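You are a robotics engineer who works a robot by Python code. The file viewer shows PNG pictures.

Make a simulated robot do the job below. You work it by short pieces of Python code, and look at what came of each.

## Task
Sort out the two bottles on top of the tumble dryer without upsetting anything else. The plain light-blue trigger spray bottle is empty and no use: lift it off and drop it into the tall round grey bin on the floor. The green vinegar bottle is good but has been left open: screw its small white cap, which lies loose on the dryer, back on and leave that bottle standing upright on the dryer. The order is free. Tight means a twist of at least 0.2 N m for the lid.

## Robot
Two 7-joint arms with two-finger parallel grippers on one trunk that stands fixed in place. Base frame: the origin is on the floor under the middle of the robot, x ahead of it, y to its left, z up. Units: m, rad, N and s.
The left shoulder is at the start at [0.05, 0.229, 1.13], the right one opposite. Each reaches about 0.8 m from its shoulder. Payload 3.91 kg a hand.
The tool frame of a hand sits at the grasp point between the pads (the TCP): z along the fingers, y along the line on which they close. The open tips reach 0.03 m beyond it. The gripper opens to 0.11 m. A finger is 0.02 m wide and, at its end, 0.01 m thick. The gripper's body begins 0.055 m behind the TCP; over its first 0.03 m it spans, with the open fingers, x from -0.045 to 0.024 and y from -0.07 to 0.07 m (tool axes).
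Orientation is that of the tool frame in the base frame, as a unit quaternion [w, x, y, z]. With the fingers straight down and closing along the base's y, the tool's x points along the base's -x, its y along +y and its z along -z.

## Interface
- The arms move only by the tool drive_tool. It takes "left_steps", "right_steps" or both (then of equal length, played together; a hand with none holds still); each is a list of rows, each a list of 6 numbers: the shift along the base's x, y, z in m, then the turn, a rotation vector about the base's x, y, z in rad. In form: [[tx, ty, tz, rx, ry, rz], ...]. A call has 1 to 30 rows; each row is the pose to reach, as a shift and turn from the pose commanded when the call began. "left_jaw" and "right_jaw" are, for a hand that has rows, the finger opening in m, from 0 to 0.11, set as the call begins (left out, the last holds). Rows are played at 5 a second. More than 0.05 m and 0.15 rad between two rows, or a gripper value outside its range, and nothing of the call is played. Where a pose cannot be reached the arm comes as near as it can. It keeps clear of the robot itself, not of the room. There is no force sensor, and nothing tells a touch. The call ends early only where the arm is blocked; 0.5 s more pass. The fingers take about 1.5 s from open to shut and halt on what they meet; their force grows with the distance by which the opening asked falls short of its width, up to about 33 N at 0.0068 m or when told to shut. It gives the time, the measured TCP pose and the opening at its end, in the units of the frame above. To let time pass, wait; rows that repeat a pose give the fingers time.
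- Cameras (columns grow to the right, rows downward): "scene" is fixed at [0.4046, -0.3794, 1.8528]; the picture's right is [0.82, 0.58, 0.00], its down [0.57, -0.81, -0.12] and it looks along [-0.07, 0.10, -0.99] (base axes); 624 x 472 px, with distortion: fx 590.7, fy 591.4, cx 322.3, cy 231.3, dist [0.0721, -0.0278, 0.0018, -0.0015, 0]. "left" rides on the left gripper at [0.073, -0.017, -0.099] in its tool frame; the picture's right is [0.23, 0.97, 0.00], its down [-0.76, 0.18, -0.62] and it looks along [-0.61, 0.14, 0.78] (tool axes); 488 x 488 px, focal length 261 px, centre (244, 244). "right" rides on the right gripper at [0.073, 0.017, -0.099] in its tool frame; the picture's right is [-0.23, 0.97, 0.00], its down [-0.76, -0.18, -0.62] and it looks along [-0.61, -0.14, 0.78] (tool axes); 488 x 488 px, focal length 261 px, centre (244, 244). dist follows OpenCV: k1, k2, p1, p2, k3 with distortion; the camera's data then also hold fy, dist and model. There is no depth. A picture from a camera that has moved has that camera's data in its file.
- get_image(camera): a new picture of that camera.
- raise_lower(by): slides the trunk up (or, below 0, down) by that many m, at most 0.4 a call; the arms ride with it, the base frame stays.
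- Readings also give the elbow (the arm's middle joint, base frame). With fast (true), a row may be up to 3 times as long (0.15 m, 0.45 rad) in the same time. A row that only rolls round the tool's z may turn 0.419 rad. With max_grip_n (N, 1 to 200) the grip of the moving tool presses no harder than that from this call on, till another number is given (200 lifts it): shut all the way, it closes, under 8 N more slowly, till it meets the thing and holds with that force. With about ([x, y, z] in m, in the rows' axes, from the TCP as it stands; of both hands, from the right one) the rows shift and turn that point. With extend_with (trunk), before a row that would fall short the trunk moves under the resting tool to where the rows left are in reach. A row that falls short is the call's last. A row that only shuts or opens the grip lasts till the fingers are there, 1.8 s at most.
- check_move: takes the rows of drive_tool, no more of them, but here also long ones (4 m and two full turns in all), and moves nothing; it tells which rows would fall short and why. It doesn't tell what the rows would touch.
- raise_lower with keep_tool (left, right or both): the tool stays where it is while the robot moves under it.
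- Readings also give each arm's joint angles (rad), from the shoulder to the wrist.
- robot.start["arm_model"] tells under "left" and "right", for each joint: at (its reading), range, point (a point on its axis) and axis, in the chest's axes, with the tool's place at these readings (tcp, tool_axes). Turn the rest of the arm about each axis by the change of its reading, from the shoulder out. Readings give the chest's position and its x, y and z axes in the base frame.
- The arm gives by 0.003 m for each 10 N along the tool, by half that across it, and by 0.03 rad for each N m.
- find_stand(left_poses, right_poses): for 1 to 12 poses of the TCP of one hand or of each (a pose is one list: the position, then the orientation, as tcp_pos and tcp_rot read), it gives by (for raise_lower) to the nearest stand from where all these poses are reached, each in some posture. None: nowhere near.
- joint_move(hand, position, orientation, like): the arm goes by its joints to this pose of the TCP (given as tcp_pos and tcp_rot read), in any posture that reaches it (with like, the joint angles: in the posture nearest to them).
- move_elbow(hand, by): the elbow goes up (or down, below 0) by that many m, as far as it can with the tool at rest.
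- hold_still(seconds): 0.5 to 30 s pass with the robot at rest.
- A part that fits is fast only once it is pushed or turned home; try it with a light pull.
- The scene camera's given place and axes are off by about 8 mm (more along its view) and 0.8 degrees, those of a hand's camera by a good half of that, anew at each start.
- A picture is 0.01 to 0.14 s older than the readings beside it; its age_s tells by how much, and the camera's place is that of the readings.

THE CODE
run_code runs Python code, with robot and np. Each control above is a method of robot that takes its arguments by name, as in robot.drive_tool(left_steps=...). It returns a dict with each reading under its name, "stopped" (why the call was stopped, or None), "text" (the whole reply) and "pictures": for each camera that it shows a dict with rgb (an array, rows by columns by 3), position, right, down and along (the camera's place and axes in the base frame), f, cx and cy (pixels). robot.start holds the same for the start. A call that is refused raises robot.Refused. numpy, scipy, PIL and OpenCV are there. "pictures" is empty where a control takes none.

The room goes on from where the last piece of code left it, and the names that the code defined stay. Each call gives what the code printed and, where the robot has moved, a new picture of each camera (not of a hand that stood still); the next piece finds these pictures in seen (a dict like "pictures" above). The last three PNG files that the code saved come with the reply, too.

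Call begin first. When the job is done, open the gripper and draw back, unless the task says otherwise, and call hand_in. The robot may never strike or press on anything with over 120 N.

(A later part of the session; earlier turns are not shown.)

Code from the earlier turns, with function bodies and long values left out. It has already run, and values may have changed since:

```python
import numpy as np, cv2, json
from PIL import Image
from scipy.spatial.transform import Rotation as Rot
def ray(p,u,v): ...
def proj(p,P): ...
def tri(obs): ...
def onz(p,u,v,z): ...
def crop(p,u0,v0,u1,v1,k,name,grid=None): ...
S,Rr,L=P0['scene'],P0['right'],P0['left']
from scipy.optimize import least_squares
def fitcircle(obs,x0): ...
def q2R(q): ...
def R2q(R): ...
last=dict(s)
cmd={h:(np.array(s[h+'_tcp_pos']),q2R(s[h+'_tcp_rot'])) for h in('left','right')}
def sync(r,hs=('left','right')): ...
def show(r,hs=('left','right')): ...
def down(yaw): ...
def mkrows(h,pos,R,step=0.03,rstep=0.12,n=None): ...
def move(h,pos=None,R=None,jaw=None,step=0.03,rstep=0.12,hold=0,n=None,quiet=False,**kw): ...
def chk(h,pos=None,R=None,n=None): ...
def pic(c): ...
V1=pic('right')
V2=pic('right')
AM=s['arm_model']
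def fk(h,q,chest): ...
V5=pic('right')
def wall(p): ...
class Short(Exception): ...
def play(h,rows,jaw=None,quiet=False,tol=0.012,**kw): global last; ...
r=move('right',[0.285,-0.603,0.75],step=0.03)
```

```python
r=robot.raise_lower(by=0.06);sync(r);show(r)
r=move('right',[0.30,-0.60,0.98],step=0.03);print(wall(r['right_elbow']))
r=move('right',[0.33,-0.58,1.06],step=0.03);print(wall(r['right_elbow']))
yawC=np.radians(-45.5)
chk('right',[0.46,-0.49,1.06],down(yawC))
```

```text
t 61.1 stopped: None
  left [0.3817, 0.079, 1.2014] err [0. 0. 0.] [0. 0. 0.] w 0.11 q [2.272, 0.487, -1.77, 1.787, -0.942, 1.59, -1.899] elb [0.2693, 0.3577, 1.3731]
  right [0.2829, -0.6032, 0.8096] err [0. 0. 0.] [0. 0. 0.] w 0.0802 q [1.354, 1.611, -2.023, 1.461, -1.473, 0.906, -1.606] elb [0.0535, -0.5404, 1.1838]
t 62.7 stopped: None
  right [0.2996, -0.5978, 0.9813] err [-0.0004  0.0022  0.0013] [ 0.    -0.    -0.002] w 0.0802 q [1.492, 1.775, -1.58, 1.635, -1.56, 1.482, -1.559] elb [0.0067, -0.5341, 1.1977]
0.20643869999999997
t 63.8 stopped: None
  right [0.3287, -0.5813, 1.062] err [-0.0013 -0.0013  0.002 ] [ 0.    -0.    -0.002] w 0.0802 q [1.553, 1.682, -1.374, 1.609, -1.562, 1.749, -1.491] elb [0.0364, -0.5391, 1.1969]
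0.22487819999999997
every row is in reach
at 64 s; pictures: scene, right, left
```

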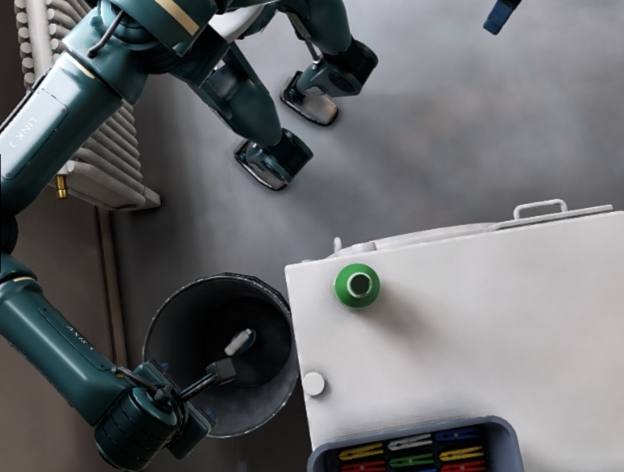

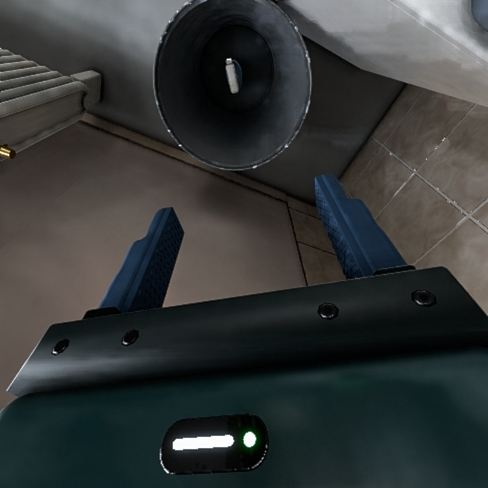

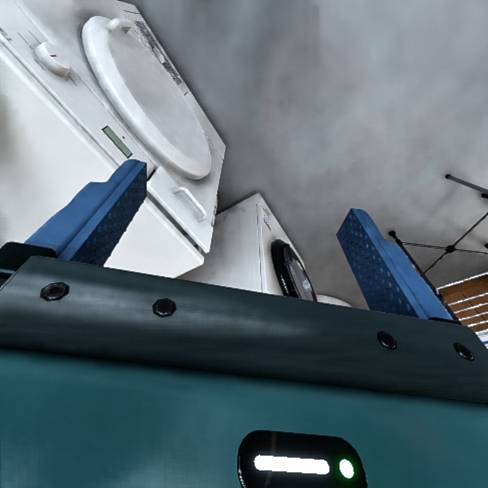

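```python
def rpic(h='right'):
    r=robot.hold_still(seconds=0.5)
    g=robot.get_image(camera=h);p=g['pictures'][h]
    p['tp']=np.array(r[h+'_tcp_pos']);p['tR']=q2R(r[h+'_tcp_rot']);p['w']=r[h+'_grip_width']
    return p
r=move('right',[0.40,-0.48,1.13],down(np.radians(-45)))
r=move('right',[0.436,-0.322,1.11],down(0))
CV=[rpic()]
for k in range(1,4):
    r=move('right',None,down(np.radians(-90*k)),rstep=0.14)
    CV.append(rpic())
Image.fromarray(np.vstack([np.hstack([crop(v,170,120,320,270,4,'a.png',20) for v in CV[i:i+2]]) for i in (0,2)])).save('a.png')
for v in CV: print(v['tp'],v['position'],v['tR'].inv().apply(v['position']-v['tp']))
```

```text
t 65.8 stopped: None
  right [0.4003, -0.478, 1.1314] err [0.0003 0.002  0.0014] [ 0.003  0.001 -0.   ] w 0.0802 q [1.635, 1.382, -1.251, 1.63, -1.532, 1.953, -2.096] elb [0.1278, -0.5327, 1.2097]
t 67.7 stopped: None
  right [0.4345, -0.3231, 1.1102] err [-0.0015 -0.0011  0.0002] [ 0.004  0.002 -0.006] w 0.0802 q [1.564, 1.096, -1.237, 1.805, -1.491, 1.89, -2.414] elb [0.2102, -0.4943, 1.2073]
t 72.0 stopped: None
  right [0.4362, -0.3214, 1.1117] err [0.0002 0.0006 0.0017] [ 0.003 -0.006 -0.003] w 0.0802 q [1.593, 1.096, -1.265, 1.803, -1.484, 1.878, -0.845] elb [0.2077, -0.4974, 1.2066]
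t 76.5 stopped: None
  right [0.4357, -0.322, 1.1115] err [-0.0003  0.      0.0015] [-0.002  0.    -0.004] w 0.0802 q [1.62, 1.096, -1.302, 1.799, -1.477, 1.871, 0.726] elb [0.2091, -0.4943, 1.2153]
t 79.9 stopped: None
  right [0.4374, -0.3214, 1.1124] err [0.0014 0.0006 0.0024] [-0.     0.003 -0.008] w 0.0802 q [1.71, 1.096, -1.4, 1.789, -1.44, 1.847, 2.293] elb [0.2074, -0.4971, 1.2168]
[ 0.4346 -0.323   1.1104] [ 0.3617 -0.3055  1.209 ] [ 0.07300487  0.01745655 -0.09853009]
[ 0.4356 -0.3239  1.1116] [ 0.4536 -0.2495  1.211 ] [ 0.07482095  0.01842095 -0.09900613]
[ 0.4356 -0.322   1.1115] [ 0.5107 -0.3395  1.2106] [ 0.0751698   0.01739763 -0.0990651 ]
[ 0.4374 -0.3215  1.1121] [ 0.4203 -0.3946  1.2099] [ 0.07301032  0.01730839 -0.09783033]
at 80 s; pictures: scene, right, a.png
```

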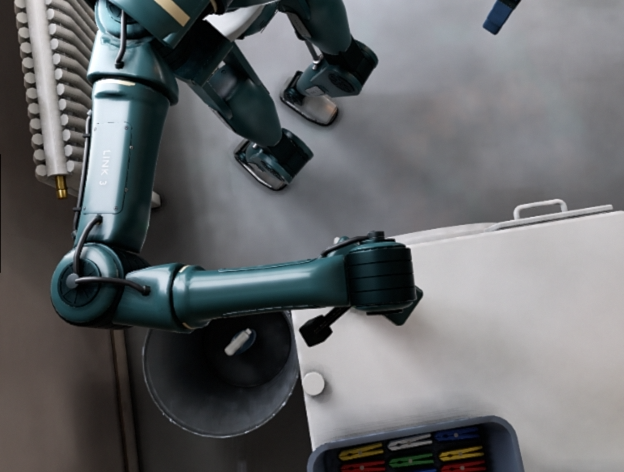

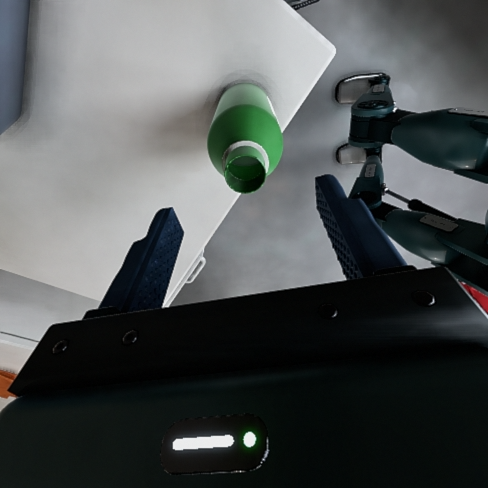

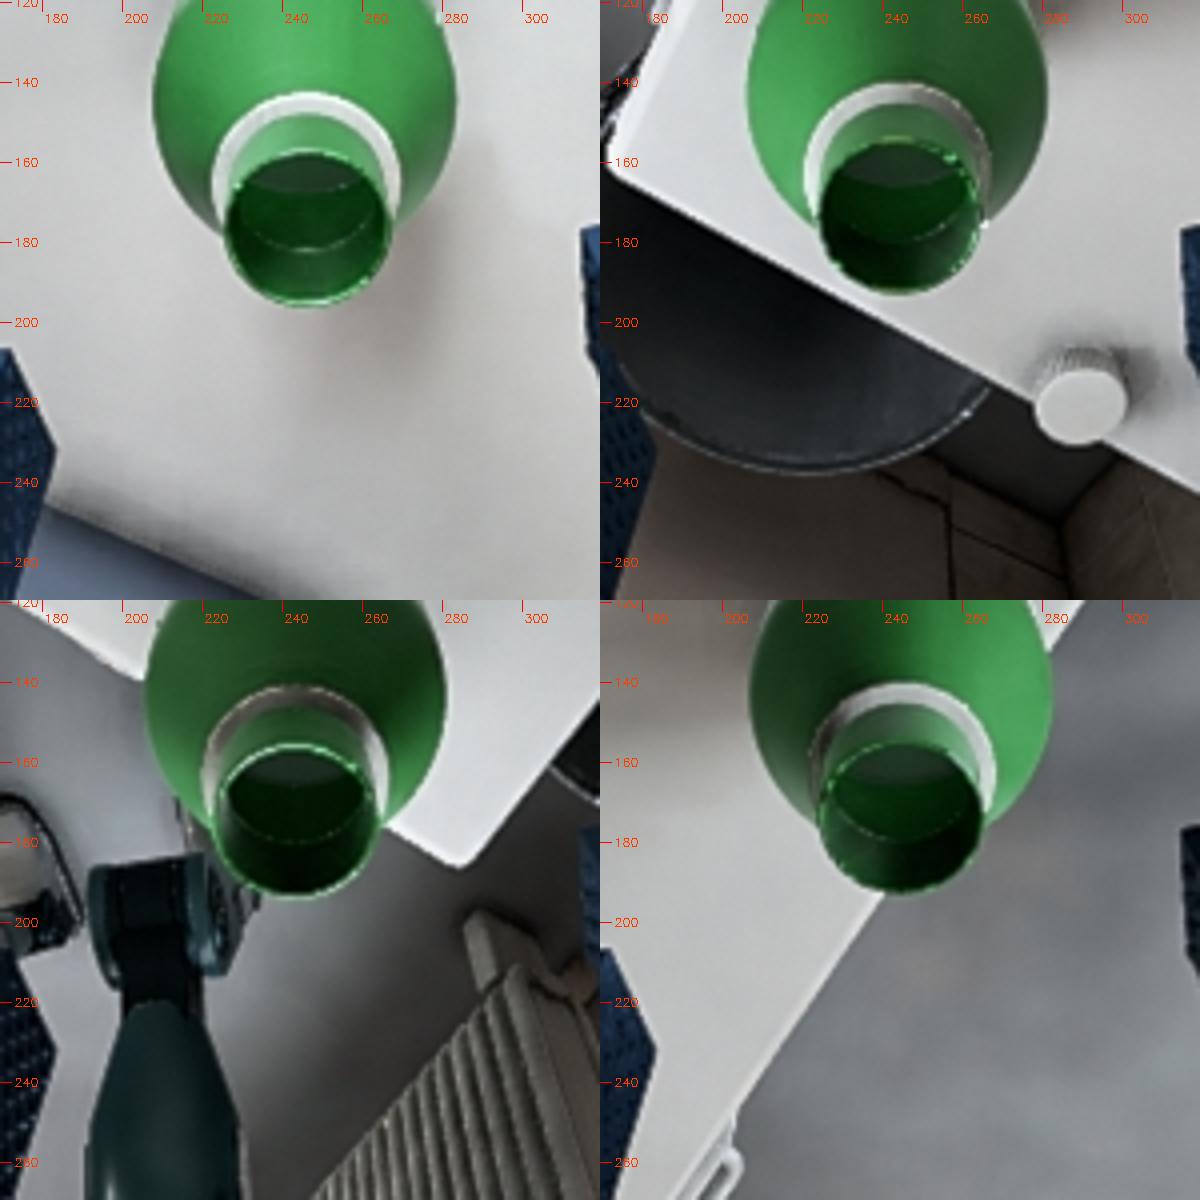

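```python
mpx=[(246.5,176.25),(244.75,173.4),(243.6,174.75),(245,173.75)]
print(tri([(v,*m) for v,m in zip(CV,mpx)]))
r=move('right',None,down(np.radians(-160)),rstep=0.3)
r=move('right',None,down(yawC),rstep=0.3)
r=move('right',[0.46,-0.47,1.11],down(yawC))
C1=rpic()
r=move('right',[0.465,-0.48,1.02],down(yawC),jaw=0.06)
C2=rpic()
crop(C1,100,40,400,300,3,'a.png',20);crop(C2,100,40,400,300,3,'b.png',20);
```

```text
(array([ 0.4367, -0.3218,  1.0368]), [0.0007, 0.0009, 0.0002, 0.0002])
t 82.1 stopped: None
  right [0.4372, -0.3228, 1.1126] err [ 0.0012 -0.0008  0.0026] [-0.001 -0.008  0.005] w 0.0802 q [1.635, 1.1, -1.312, 1.799, -1.471, 1.866, 0.368] elb [0.2066, -0.4986, 1.2144]
t 84.0 stopped: None
  right [0.4364, -0.3228, 1.113] err [ 0.0004 -0.0008  0.003 ] [ 0.007  0.001 -0.001] w 0.0802 q [1.588, 1.093, -1.258, 1.798, -1.48, 1.883, -1.627] elb [0.2102, -0.4961, 1.2064]
t 85.4 stopped: None
  right [0.4616, -0.4702, 1.1107] err [ 0.0016 -0.0002  0.0007] [ 0.006 -0.002 -0.001] w 0.0802 q [1.576, 1.204, -1.244, 1.419, -1.614, 1.895, -2.133] elb [0.1783, -0.5105, 1.2047]
t 87.0 stopped: None
  right [0.463, -0.4814, 1.0219] err [-0.002  -0.0014  0.0019] [ 0.004 -0.002 -0.003] w 0.06 q [1.391, 1.25, -1.293, 1.445, -1.637, 1.669, -2.157] elb [0.1668, -0.517, 1.1827]
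at 88 s; pictures: scene, right, a.png, b.png
```

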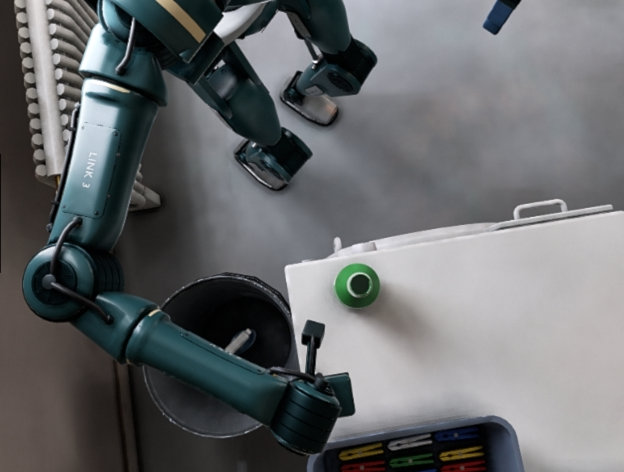

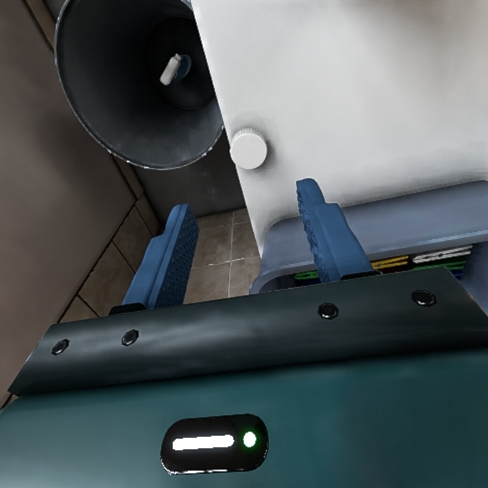

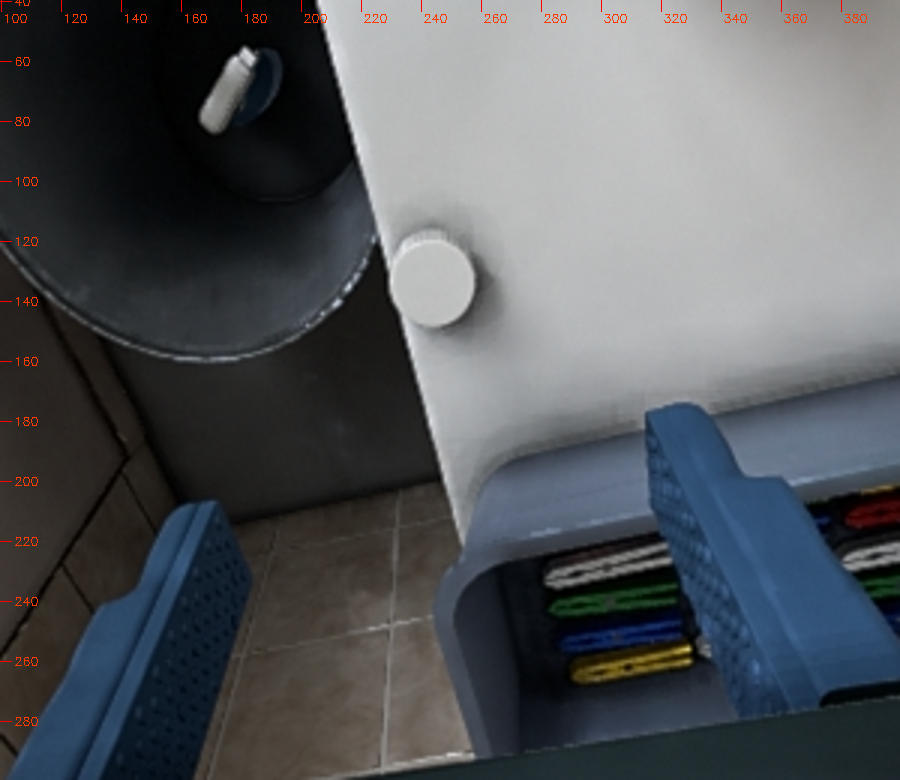

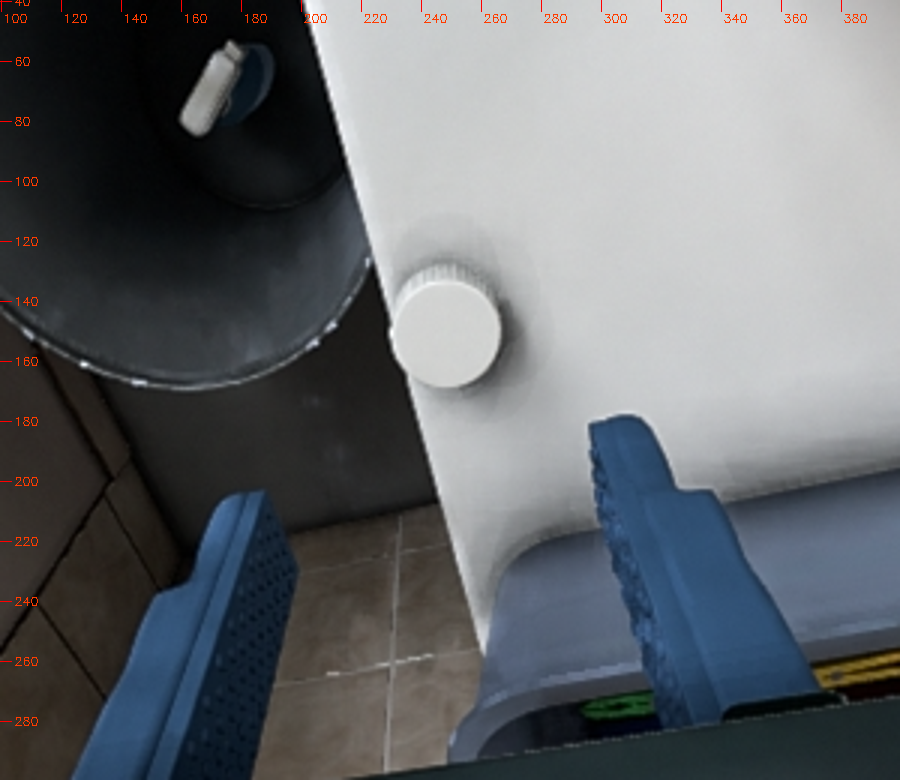

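```python
obsM=[(Rr,296.5,232),(V1,248.3,115.7),(V2,204,234),(V5,207.7,266.5)]+[(v,*m) for v,m in zip(CV,mpx)]
obsC=[(Rr,194.8,209.5),(V1,155,138.5),(V2,260,242),(V5,270.5,258.3),(CV[1],289.6,221),(C1,243.7,134.3),(C2,248.2,150.5)]
Mn=np.array([[-0.2268,0.974,0],[-0.7617,-0.1779,-0.623],[-0.607,-0.1406,0.7821]])
Mn=C2['tR'].inv().apply(np.array([C2['right'],C2['down'],C2['along']]));print(Mn.round(4))
Mn=np.mean([v['tR'].inv().apply(np.array([v['right'],v['down'],v['along']])) for v in CV+[C1,C2]],0);print(Mn.round(4))
toolcam=dict(position=np.array([0.0735,0.0172,-0.0988]),right=Mn[0],down=Mn[1],along=Mn[2],f=261.3,cx=244,cy=244)
def corr(p,x):
    B=np.array([p['right'],p['down'],p['along']]).T
    B2=B@Rot.from_rotvec(x[3:6]).as_matrix()
    q=dict(p);q['position']=np.array(p['position'])+B@x[:3];q['right'],q['down'],q['along']=B2.T;q['cx']=q['cy']=243.5
    return q
tips=[((0.01,0.03,0.03),(296,181)),((0.01,-0.03,0.03),(187,203)),((-0.01,-0.03,0.03),(198.5,229)),((0.01,0.04,0.03),(315,177)),((0.01,-0.04,0.03),(171,207)),((-0.01,-0.04,0.03),(183,232)),((0.01,0.055,0.03),(343,171)),((-0.01,0.055,0.03),(343,202)),((0.01,-0.055,0.03),(148,212)),((-0.01,-0.055,0.03),(161,236))]
def res(x,wt):
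    r=[]
    for X,obs in ((x[6:9],obsM),(x[9:12],obsC)):
        for p,u,v in obs: r+=list(proj(corr(p,x),X)[0]-(u,v))
    for X,uv in tips: r+=list(wt*(proj(corr(toolcam,x),X)[0]-uv))
    return np.r_[r,x[:3]/0.003,x[3:6]/0.006]
for wt in (0,0.5):
    o=least_squares(res,np.r_[np.zeros(6),0.436,-0.322,1.036,0.472,-0.487,0.864],args=(wt,))
    print(wt,o.x.round(4));print(o.fun.round(1))
XR=o.x[:6]
print([ (proj(toolcam,X)[0]-uv).round(1) for X,uv in tips])
```

```text
[[-2.303e-01  9.731e-01 -5.000e-04]
 [-7.623e-01 -1.807e-01 -6.215e-01]
 [-6.049e-01 -1.427e-01  7.834e-01]]
[[-2.294e-01  9.733e-01  5.000e-04]
 [-7.620e-01 -1.792e-01 -6.223e-01]
 [-6.057e-01 -1.431e-01  7.828e-01]]
0 [-9.0000e-04 -1.4000e-03 -1.1000e-03 -1.9000e-03  6.0000e-04  1.3000e-03
  4.3660e-01 -3.2180e-01  1.0345e+00  4.7280e-01 -4.8810e-01  8.6400e-01]
[-0.2  0.5  0.2  0.4  0.5 -0.4 -0.5 -0.2 -0.1  0.7 -0.8 -0.4  0.5 -0.1
  0.5 -0.2 -0.9  0.6  0.1  0.1  0.8  0.5  0.1 -0.3  0.1 -0.1  0.4 -0.1
 -0.5 -0.7  0.   0.   0.   0.   0.   0.   0.   0.   0.   0.   0.   0.
  0.  -0.   0.   0.   0.   0.   0.   0.  -0.3 -0.5 -0.4 -0.3  0.1  0.2]
0.5 [-2.0000e-04 -6.0000e-04 -1.4000e-03 -2.0000e-03 -7.0000e-04 -1.9000e-03
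  4.3660e-01 -3.2180e-01  1.0359e+00  4.7300e-01 -4.8830e-01  8.6510e-01]
[-0.3  0.8  0.3  0.2  0.2 -0.4 -0.9 -0.2 -0.6  0.7 -1.1 -0.5  0.  -0.3
 -0.1 -0.3 -1.   0.4  0.2 -0.2  0.9  0.6  0.1 -0.2  0.2  0.   0.6 -0.1
 -0.5 -0.7 -0.4 -0.4  0.8 -0.1  0.9  0.9 -0.4 -0.4  0.5 -0.4  0.9  0.9
  0.3 -0.6  0.2  0.5 -0.1 -0.3  0.6  1.1 -0.1 -0.2 -0.5 -0.3 -0.1 -0.3]
[array([-0.5, -1.8]), array([ 1. , -0.7]), array([1.3, 1.7]), array([-0.3, -1.9]), array([ 0.3, -1.1]), array([1.3, 1.7]), array([ 1.4, -2.2]), array([1.3, 0.3]), array([-1.2, -0.9]), array([0.5, 2.2])]
at 88 s; pictures: none, as the robot has not moved
```

```python
def cr(p): return corr(p,XR)
b=tri([(cr(C1),244.5,240),(cr(C2),248.5,289)]);print('basket rim corner',b)
for z in (0.92,0.94,0.96): 
    for p,uv in ((C1,(300,212)),(C2,(305,258))):
        Q=onz(cr(p),*uv,z);print(z,Q,((Q[:2]-[0.473,-0.4883])@[0.70,-0.713]).round(3))
for z in (0.845,0.85): print(z,np.linalg.norm(onz(cr(C2),248,127,z)[:2]-[0.473,-0.4883]))
print('cap dia',np.linalg.norm(onz(cr(C2),230,150.5,0.865)-onz(cr(C2),266.5,150.5,0.865)))
r=move('right',[0.473,-0.4883,0.96],step=0.02,hold=1)
C3=rpic();crop(C3,150,100,350,300,4,'a.png',20);
```

```text
basket rim corner (array([ 0.5247, -0.573 ,  0.9558]), [0.0002, 0.0002])
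0.92 [ 0.5767 -0.5203  0.92  ] 0.095
0.92 [ 0.5714 -0.5366  0.92  ] 0.103
0.94 [ 0.566  -0.5124  0.94  ] 0.082
0.94 [ 0.5568 -0.5246  0.94  ] 0.085
0.96 [ 0.5552 -0.5045  0.96  ] 0.069
0.96 [ 0.5422 -0.5127  0.96  ] 0.066
0.845 0.015715597347857938
0.85 0.016980577139779404
cap dia 0.03562035934686795
t 88.8 stopped: None
  right [0.4731, -0.4901, 0.961] err [ 0.0001 -0.0018  0.001 ] [ 0.004 -0.002 -0.001] w 0.06 q [1.347, 1.218, -1.407, 1.365, -1.632, 1.508, -2.203] elb [0.1733, -0.5115, 1.1723]
at 89 s; pictures: scene, right, a.png
```

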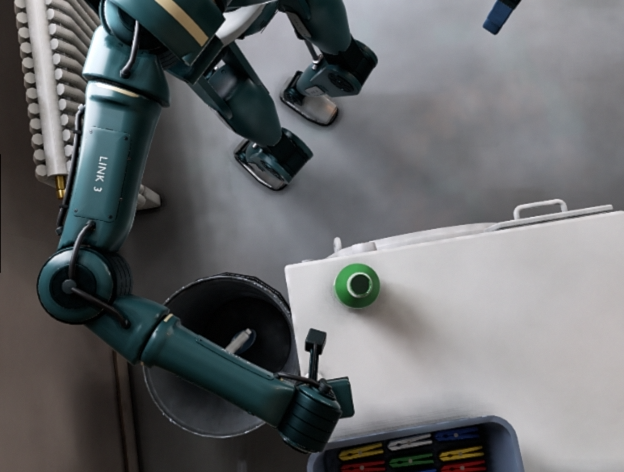

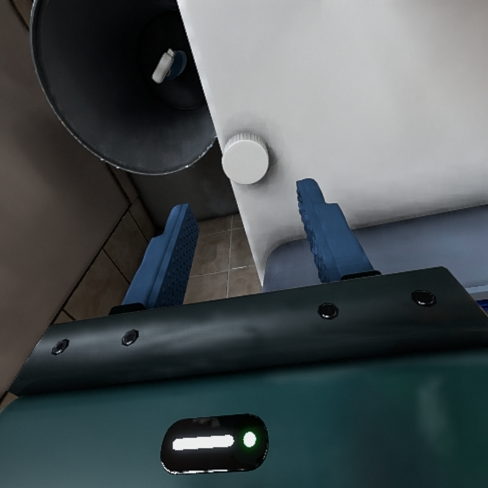

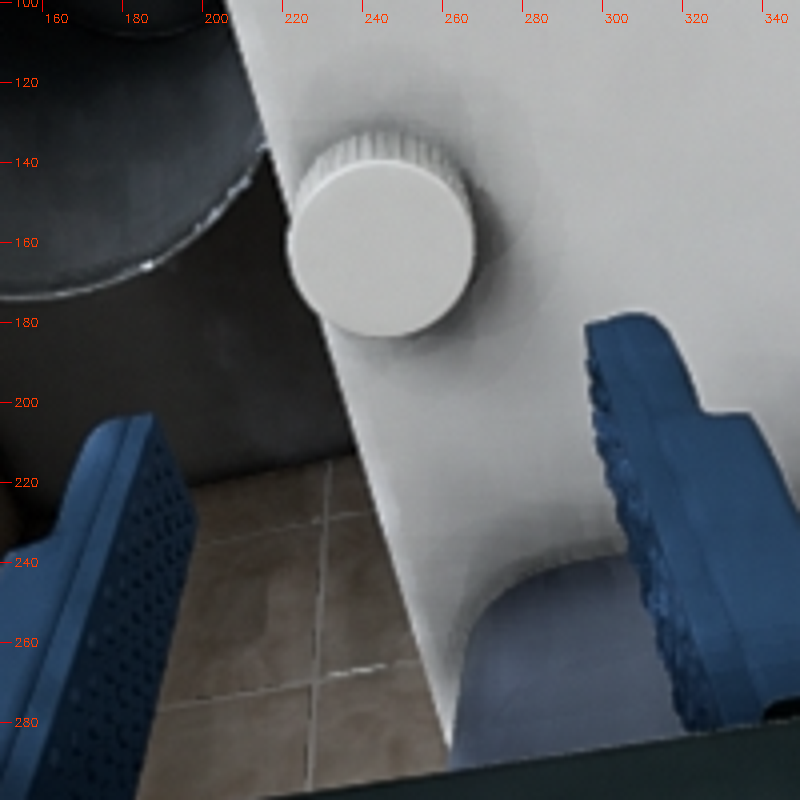

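```python
c3=cr(C3)
print(onz(c3,244.7,161.4,0.865),onz(c3,221.3,161.4,0.865),onz(c3,268,161.4,0.865),onz(c3,245,139.3,0.865),onz(c3,245,183.6,0.865))
T=onz(c3,245,139.3,0.865)
for z in (0.845,0.848,0.85,0.852): print(z,proj(c3,[T[0],T[1],z]))
r=move('right',[0.473,-0.4875,0.905],step=0.015,hold=1)
C4=rpic();crop(C4,150,120,350,280,5,'a.png',20);
```

```text
[ 0.4735 -0.4892  0.865 ] [ 0.4582 -0.4985  0.865 ] [ 0.4888 -0.48    0.865 ] [ 0.4651 -0.4751  0.865 ] [ 0.4833 -0.5048  0.865 ]
0.845 [[244.73006179 131.3562144 ]]
0.848 [[244.75936456 132.47119711]]
0.85 [[244.77927801 133.22891178]]
0.852 [[244.79950232 133.99845531]]
t 90.5 stopped: None
  right [0.4716, -0.4865, 0.9049] err [-0.0014  0.001  -0.0001] [ 0.004 -0.002 -0.001] w 0.06 q [1.241, 1.187, -1.435, 1.328, -1.646, 1.375, -2.204] elb [0.1787, -0.5088, 1.1567]
at 91 s; pictures: scene, right, a.png
```

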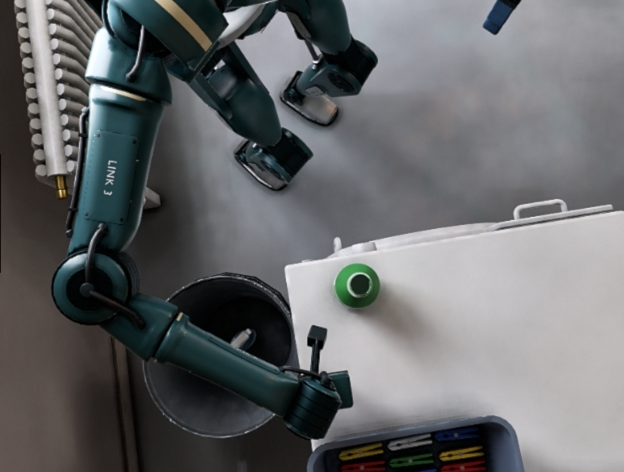

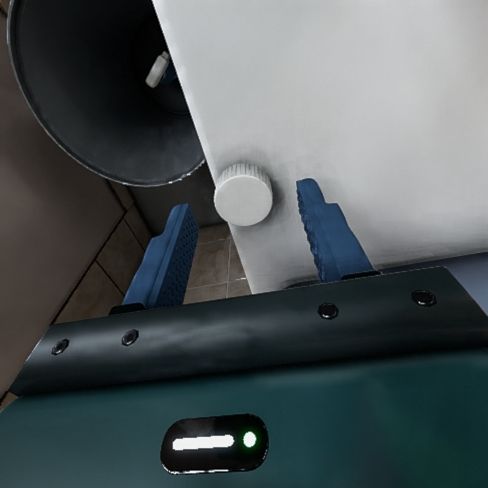

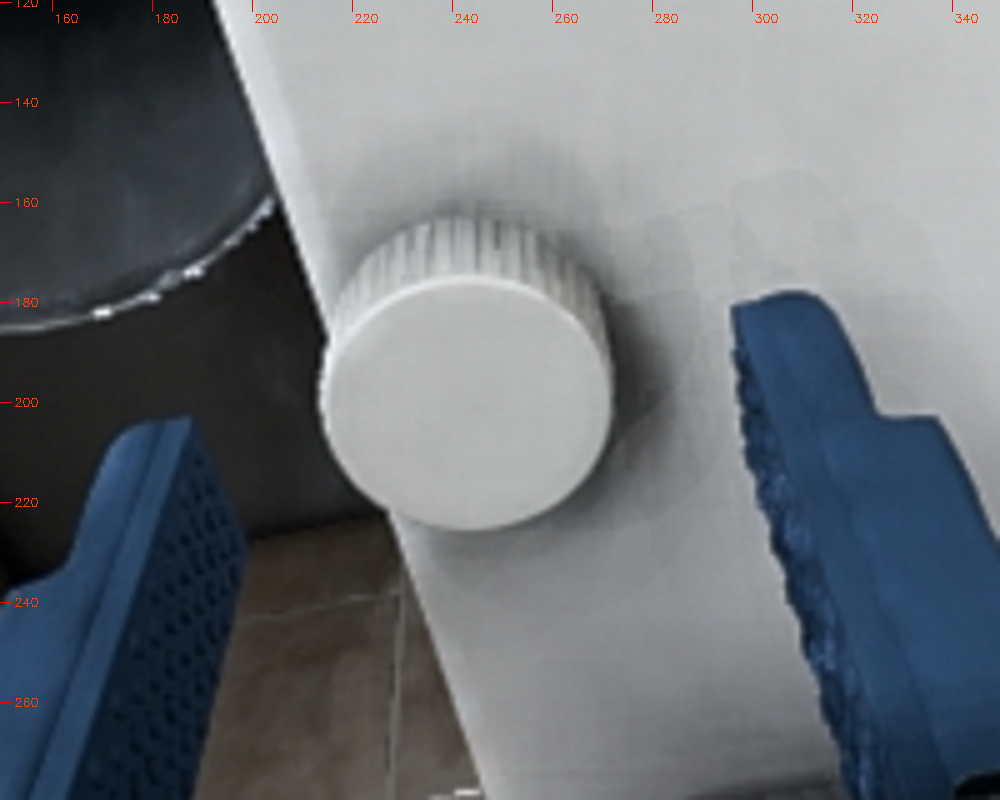

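```python
TC=cr(toolcam)
def circ_fixed_r(p,pts,r,x0):
    def res(x):
        out=[]
        for u,v in pts:
            o,d=ray(p,u,v);Q=o+d*(x[2]-o[2])/d[2];out.append((np.hypot(Q[0]-x[0],Q[1]-x[1])-r)*1000)
        return out
    o=least_squares(res,x0);return o.x.round(4),o.fun.round(2)
def px(pts,u0,v0,k): return np.array(pts)/k+[u0-.5,v0-.5]
pts=px([(320,400),(612,385),(470,531),(465,274),(375,503),(570,492),(370,310),(570,308)],150,120,5)
print(circ_fixed_r(TC,pts,0.0178,[0,0,0.04]))
print(circ_fixed_r(cr(C4),pts,0.0178,[0.47,-0.49,0.865]))
pts3=px([(287,245),(475,240),(382,337),(382,159)],150,100,4)
print(fitcircle([(cr(C4),pts),(cr(C3),pts3)],[0.47,-0.49,0.865,0.018]))
print(C4['tp'])
```

```text
(array([-0.0026, -0.0015,  0.0414]), array([ 0.18,  0.03, -0.03, -0.05,  0.13, -0.22, -0.34,  0.28]))
(array([ 0.4728, -0.4892,  0.8642]), array([ 0.19,  0.03, -0.03, -0.05,  0.12, -0.21, -0.33,  0.27]))
(array([ 0.4757, -0.4936,  0.8549,  0.0189]), array([ 0.7, -0.1,  0. ,  0.1,  0.4, -0.5, -0.2,  0.4, -0.6,  0.8, -0.4,
       -0.7]))
[ 0.4732 -0.4859  0.9055]
at 91 s; pictures: none, as the robot has not moved
```

```python
r=move('right',[0.4738,-0.4902,0.881],step=0.008,hold=1)
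C5=rpic();crop(C5,150,140,350,300,5,'a.png',20);
```

```text
t 92.5 stopped: None
  right [0.4751, -0.4887, 0.8832] err [0.0013 0.0015 0.0022] [ 0.004 -0.002 -0.001] w 0.06 q [1.203, 1.157, -1.442, 1.276, -1.648, 1.325, -2.225] elb [0.1848, -0.5055, 1.1467]
at 93 s; pictures: scene, right, a.png
```

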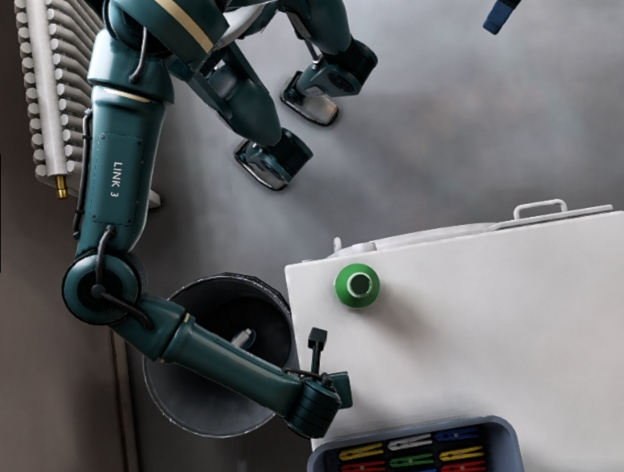

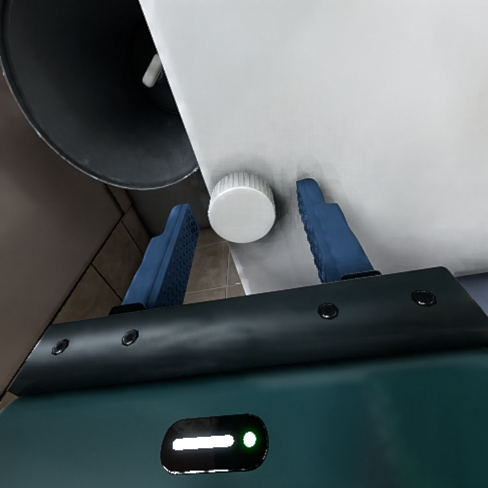

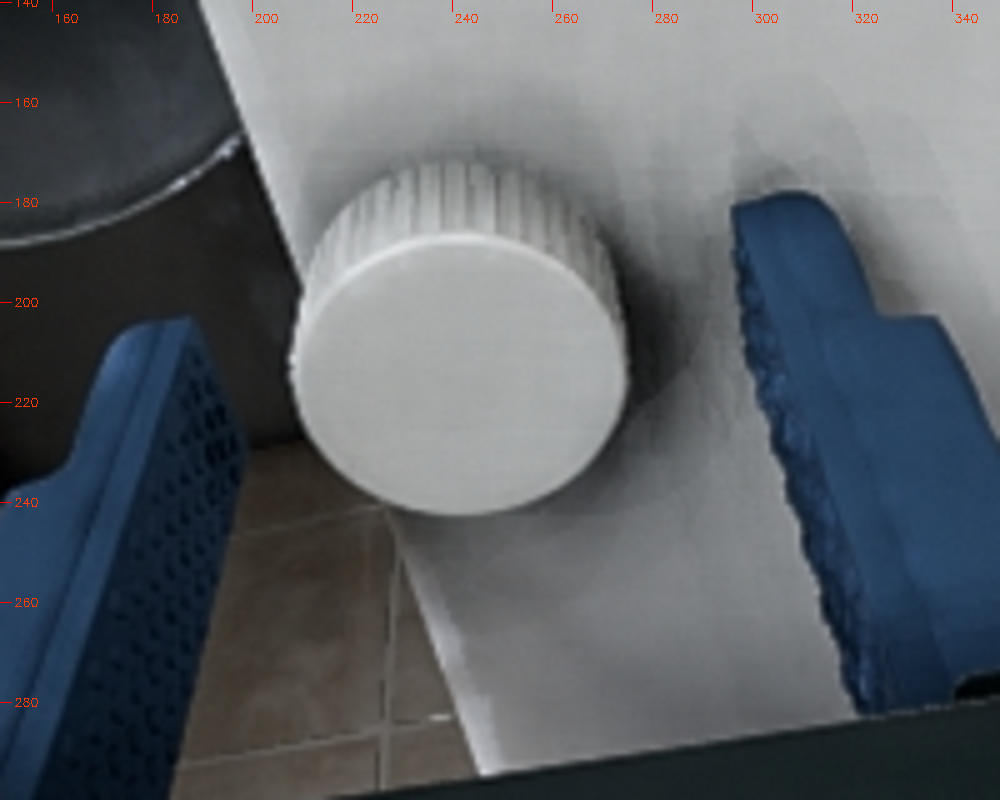

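```python
pts=px([(291,372),(629,370),(460,517),(455,233),(350,482),(575,478),(350,270),(570,272)],150,140,5)
for rr in (0.0175,0.0178,0.0181): print(rr,circ_fixed_r(TC,pts,rr,[0,0,0.02]))
print(C5['tp'])
```

```text
0.0175 (array([ 0.0025, -0.001 ,  0.0164]), array([ 0.15,  0.24, -0.06,  0.1 , -0.01, -0.09, -0.16, -0.19]))
0.0178 (array([ 0.0013, -0.0014,  0.0184]), array([ 0.16,  0.24, -0.06,  0.1 , -0.01, -0.09, -0.16, -0.19]))
0.0181 (array([ 0.    , -0.0017,  0.0204]), array([ 0.16,  0.25, -0.06,  0.1 , -0.01, -0.09, -0.16, -0.19]))
[ 0.475  -0.4888  0.8835]
at 93 s; pictures: none, as the robot has not moved
```

```python
r=move('right',cmd['right'][0]+[-0.0015,0,-0.002],hold=1,jaw=0.044)
r=move('right',jaw=0.0,hold=2,max_grip_n=15)
for i in range(6):
    r=robot.hold_still(seconds=0.5);print(r['time'],r['right_grip_width'])
C6=rpic();crop(C6,150,140,350,300,5,'a.png',20);
```

```text
t 93.5 stopped: None
  right [0.4742, -0.4906, 0.8817] err [ 0.0019 -0.0004  0.0027] [ 0.005 -0.004 -0.001] w 0.0441 q [1.197, 1.162, -1.443, 1.281, -1.648, 1.318, -2.225] elb [0.1824, -0.5077, 1.149]
t 94.9 stopped: None
  right [0.4741, -0.4907, 0.8816] err [ 0.0018 -0.0005  0.0026] [ 0.005 -0.004 -0.001] w 0.0344 q [1.197, 1.162, -1.443, 1.281, -1.648, 1.318, -2.225] elb [0.1824, -0.5077, 1.149]
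95.4 0.0344
95.9 0.0344
96.4 0.0344
97.0 0.0344
97.5 0.0344
98.0 0.0344
at 98 s; pictures: scene, right, a.png
```

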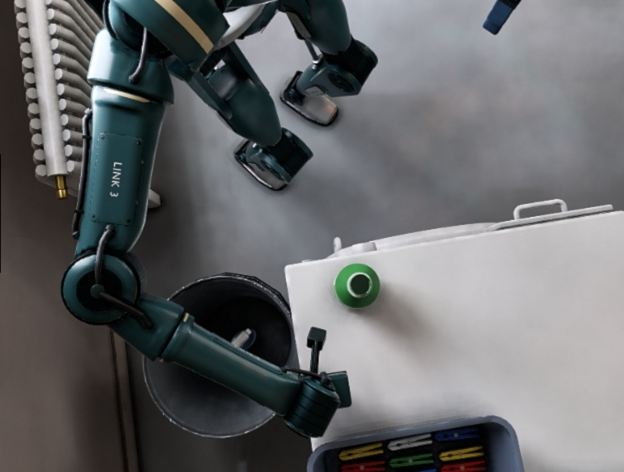

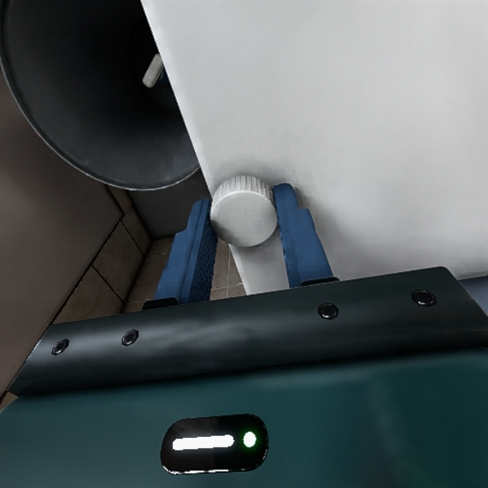

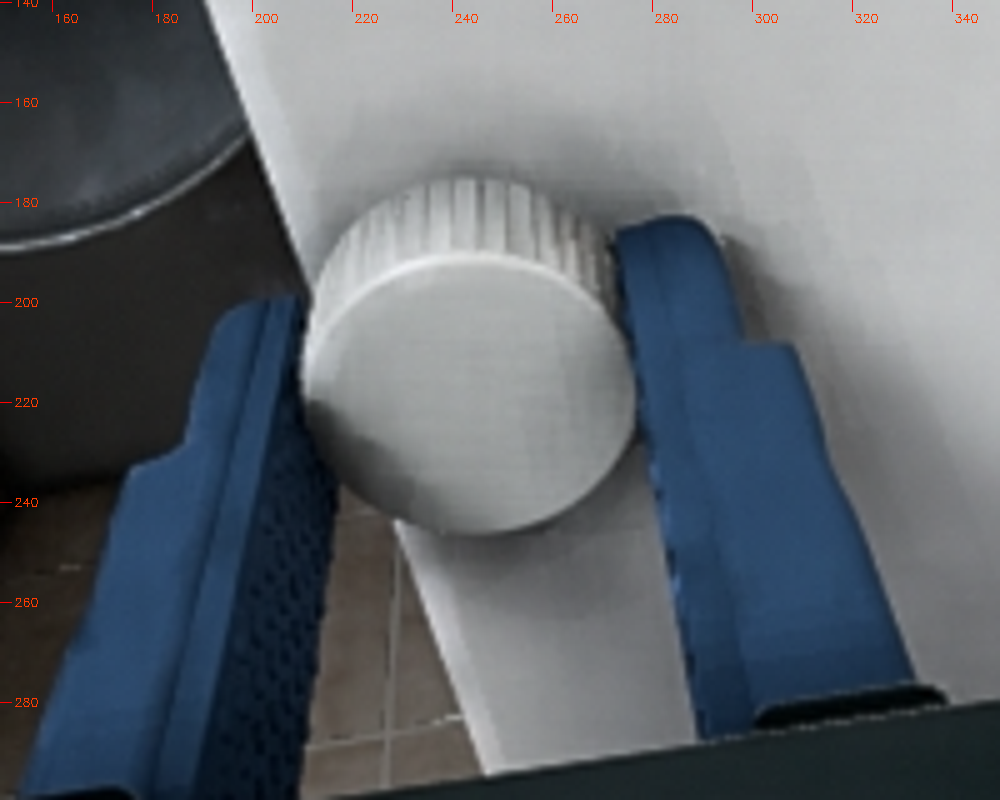

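```python
r=move('right',cmd['right'][0]+[0,0,0.005],hold=1)
C7=rpic();print(C7['w'])
r=move('right',cmd['right'][0]+[0,0,0.008],hold=1)
C8=rpic();print(C8['w'])
Image.fromarray(np.hstack([crop(v,190,160,300,260,5,'a.png',20) for v in (C6,C7,C8)])).save('a.png')
```

```text
t 99.0 stopped: None
  right [0.4739, -0.4906, 0.8849] err [ 0.0016 -0.0004  0.0009] [ 0.004 -0.002 -0.001] w 0.0344 q [1.204, 1.168, -1.44, 1.288, -1.648, 1.33, -2.222] elb [0.1799, -0.5048, 1.1464]
0.0344
t 100.1 stopped: None
  right [0.474, -0.4882, 0.8941] err [0.0017 0.002  0.0021] [ 0.004 -0.002 -0.003] w 0.0344 q [1.216, 1.175, -1.433, 1.3, -1.648, 1.347, -2.22] elb [0.1814, -0.5072, 1.1481]
0.0344
at 101 s; pictures: scene, right, a.png
```

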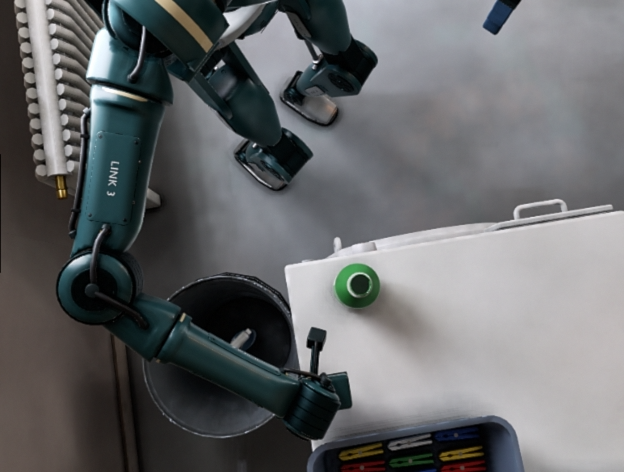

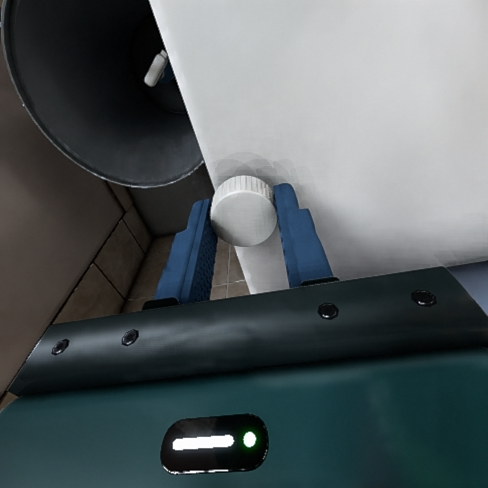

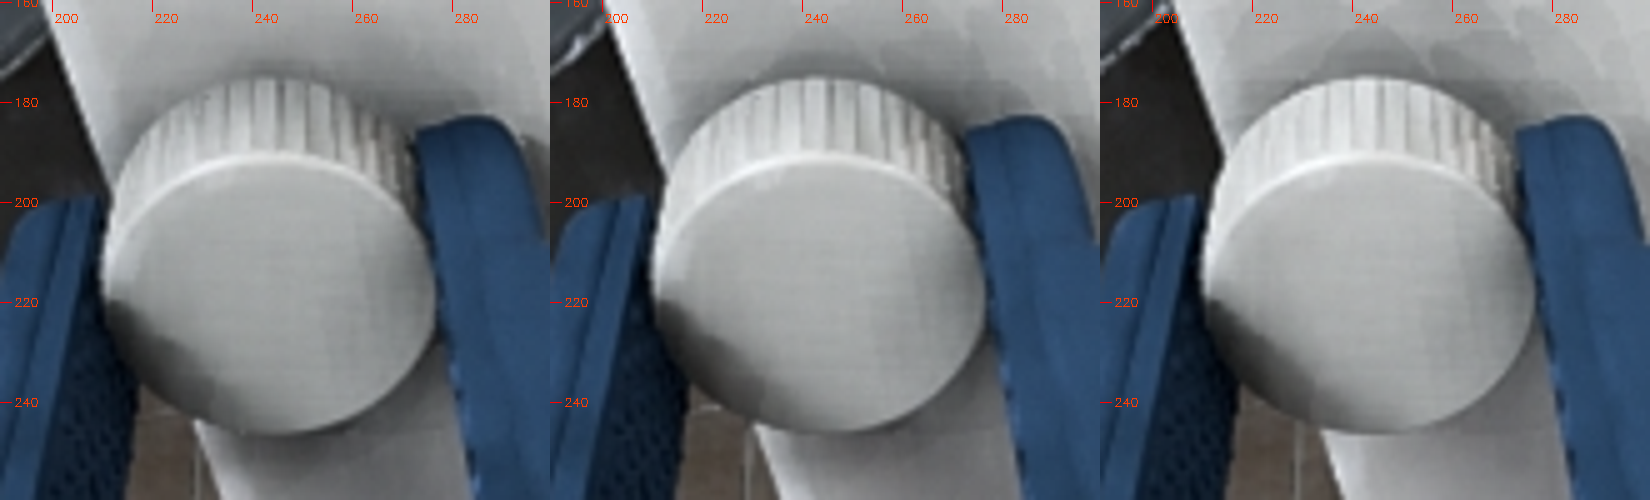

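```python
r=move('right',[0.4723,-0.488,1.0],step=0.02)
r=move('right',[0.4723,-0.47,1.11],step=0.025)
ch=np.array(r['chest position'])
def side(yaw,pitch=0,camup=True):
    z=np.array([np.cos(yaw)*np.cos(pitch),np.sin(yaw)*np.cos(pitch),-np.sin(pitch)])
    x=np.array([0,0,1.])-z*z[2];x/=np.linalg.norm(x)
    if not camup:x=-x
    return Rot.from_matrix(np.array([x,np.cross(z,x),z]).T)
def ik(h,P,R,q0,ch):
    rg=np.array(AM[h]['range'])
    def res(q):
        p,Rq,_=fk(h,q,ch);return np.r_[(p-P)*100,(Rq*R.inv()).as_rotvec()*20,(q-q0)*0.03]
    o=least_squares(res,np.clip(q0,rg[:,0]+.06,rg[:,1]-.06),bounds=(rg[:,0]+.05,rg[:,1]-.05))
    return o.x,np.linalg.norm(o.fun[:6])
rng=np.random.default_rng(0)
for yaw in(-50,-60):
  for pit in (0,15):
    R=side(np.radians(yaw),np.radians(pit));P=np.array([0.4366,-0.3218,0.925])
    for q0 in ([1.2,0.2,-1.0,1.0,0,0,0],[1.2,0.2,-1.0,1.0,-1,0.5,1.5],[1.2,0.2,-1.0,1.0,-1,0.5,-1.5]):
        q,e=ik('left',P,R,np.array(q0,float),ch);print(yaw,pit,q.round(2),round(e,3),fk('left',q,ch)[2][[3,5]].round(3).tolist())
print(last['left_joint angles'],ch)
```

```text
t 102.1 stopped: None
  right [0.4745, -0.4876, 1.0029] err [0.0022 0.0004 0.0029] [ 0.004  0.    -0.003] w 0.0344 q [1.396, 1.22, -1.34, 1.377, -1.639, 1.621, -2.194] elb [0.174, -0.512, 1.1799]
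t 103.7 stopped: None
  right [0.4746, -0.4715, 1.1124] err [ 0.0023 -0.0015  0.0024] [ 0.004  0.    -0.003] w 0.0344 q [1.599, 1.164, -1.267, 1.361, -1.627, 1.89, -2.152] elb [0.1914, -0.5064, 1.2096]
-50 0 [ 0.95 -0.35 -1.84  0.99 -0.9  -0.7  -1.05] 0.0 [[0.279, 0.103, 1.03], [0.315, -0.176, 0.925]]
-50 0 [ 0.95 -0.35 -1.84  0.99 -0.9  -0.7  -1.05] 0.0 [[0.279, 0.103, 1.03], [0.315, -0.176, 0.925]]
-50 0 [ 0.58 -0.35 -1.3   0.99 -1.28 -0.38 -1.37] 0.0 [[0.211, 0.103, 0.965], [0.315, -0.176, 0.925]]
-50 15 [ 1.12 -0.35 -1.88  1.11 -0.28 -0.68 -1.41] 0.0 [[0.303, 0.103, 1.07], [0.319, -0.181, 0.974]]
-50 15 [ 0.48 -0.35 -0.97  1.13 -2.81  0.34 -0.08] 3.975 [[0.192, 0.106, 0.951], [0.353, -0.148, 0.965]]
-50 15 [ 0.81 -0.32 -1.49  1.11 -0.37 -0.58 -1.9 ] 0.0 [[0.26, 0.112, 1.002], [0.319, -0.181, 0.974]]
-60 0 [ 1.02 -0.31 -1.89  0.99 -1.08 -0.56 -0.79] 0.0 [[0.294, 0.115, 1.043], [0.342, -0.157, 0.925]]
-60 0 [ 0.99 -0.3  -1.84  0.99 -1.12 -0.53 -0.82] 0.0 [[0.29, 0.117, 1.036], [0.342, -0.157, 0.925]]
-60 0 [ 0.66 -0.3  -1.34  0.99 -1.5  -0.21 -1.05] 0.0 [[0.233, 0.119, 0.973], [0.342, -0.157, 0.925]]
-60 15 [ 1.28 -0.35 -2.06  1.11 -0.39 -0.51 -1.09] 0.0 [[0.321, 0.105, 1.109], [0.345, -0.163, 0.974]]
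-60 15 [ 0.54 -0.35 -1.03  1.11 -2.81  0.36 -0.02] 0.866 [[0.205, 0.105, 0.96], [0.353, -0.156, 0.973]]
-60 15 [ 1.   -0.27 -1.67  1.11 -0.29 -0.41 -1.72] 0.0 [[0.295, 0.127, 1.038], [0.345, -0.163, 0.974]]
[2.267, 0.49, -1.775, 1.798, -0.948, 1.58, -1.895] [ 1.0000e-04 -9.0000e-04  1.1993e+00]
at 104 s; pictures: scene, right
```

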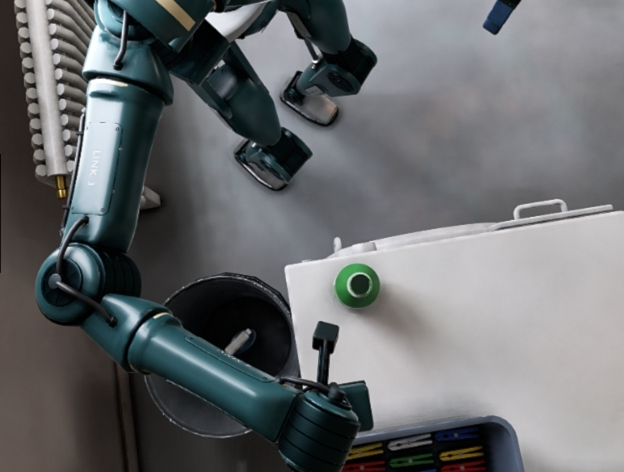

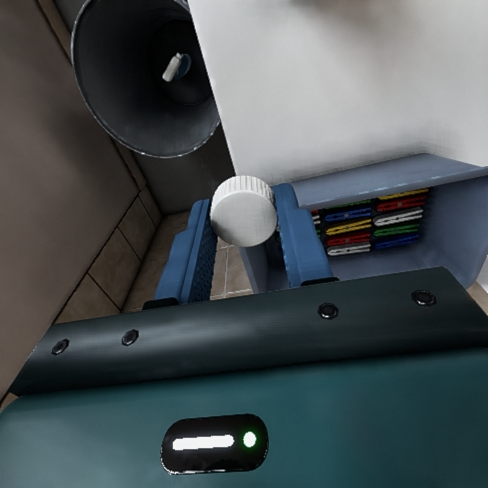

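```python
yawL=np.radians(-62);RL=side(yawL);dL=RL.apply([0,0,1])
B=np.array([0.4366,-0.3218,0.925])
qg,e=ik('left',B,RL,np.array([1.1,-0.2,-1.9,1.0,-1.08,-0.56,-0.79]),ch);print(qg.round(2),e)
Pst=np.array([0.39,-0.08,1.06])
qs,e=ik('left',Pst,RL,qg+[0.2,0.4,0,0.8,0,0,0],ch);print(qs.round(2),e)
q0=np.array(last['left_joint angles'])
for t in np.linspace(0,1,9):
    p,R,pts=fk('left',q0+(qs-q0)*t,ch);print(round(t,2),p.round(3),R.apply([0,0,1]).round(2),pts[3].round(3),pts[5].round(3))
```

```text
[ 1.05 -0.31 -1.92  0.98 -1.13 -0.54 -0.71] 2.3480990998147237e-05
[ 1.53  0.5  -2.05  2.17 -0.78 -0.75 -0.99] 7.919678902637622e-05
0.0 [0.381 0.078 1.202] [-0.  0. -1.] [0.27  0.357 1.378] [0.381 0.078 1.392]
0.12 [0.382 0.032 1.16 ] [-0.05 -0.23 -0.97] [0.285 0.357 1.356] [0.391 0.076 1.344]
0.25 [ 0.379 -0.011  1.128] [-0.08 -0.45 -0.89] [0.299 0.358 1.333] [0.395 0.075 1.297]
0.38 [ 0.374 -0.048  1.107] [-0.1  -0.65 -0.75] [0.31  0.359 1.309] [0.392 0.076 1.25 ]
0.5 [ 0.371 -0.076  1.093] [-0.07 -0.81 -0.59] [0.319 0.359 1.284] [0.384 0.077 1.205]
0.62 [ 0.371 -0.095  1.085] [ 0.01 -0.91 -0.41] [0.325 0.36  1.258] [0.37  0.078 1.163]
0.75 [ 0.376 -0.102  1.079] [ 0.13 -0.96 -0.24] [0.329 0.361 1.232] [0.351 0.081 1.125]
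0.88 [ 0.383 -0.097  1.071] [ 0.29 -0.95 -0.1 ] [0.331 0.362 1.205] [0.328 0.084 1.09 ]
1.0 [ 0.39 -0.08  1.06] [ 0.47 -0.88  0.  ] [0.329 0.362 1.179] [0.301 0.088 1.06 ]
at 104 s; pictures: none, as the robot has not moved
```

```python
try:
    r=robot.joint_move(hand='left',position=Pst.tolist(),orientation=R2q(RL),like=qs.tolist())
    last=r;cmd['left']=(Pst.copy(),RL);show(r)
except robot.Refused as e: print('refused',e)
chk('left',B-0.12*dL+[0,0,0.01])
```

```text
t 107.2 stopped: None
  left [0.391, -0.0793, 1.0616] err [0.001  0.0007 0.0016] [ 0.001 -0.001  0.003] w 0.11 q [1.489, 0.524, -1.998, 2.178, -0.75, -0.717, -1.047] elb [0.3244, 0.3701, 1.1643]
  right [0.4747, -0.4715, 1.1121] err [ 0.0024 -0.0015  0.0021] [ 0.004  0.    -0.003] w 0.0344 q [1.6, 1.162, -1.264, 1.36, -1.628, 1.897, -2.154] elb [0.1929, -0.5051, 1.2083]
every row is in reach
at 107 s; pictures: scene, left
```

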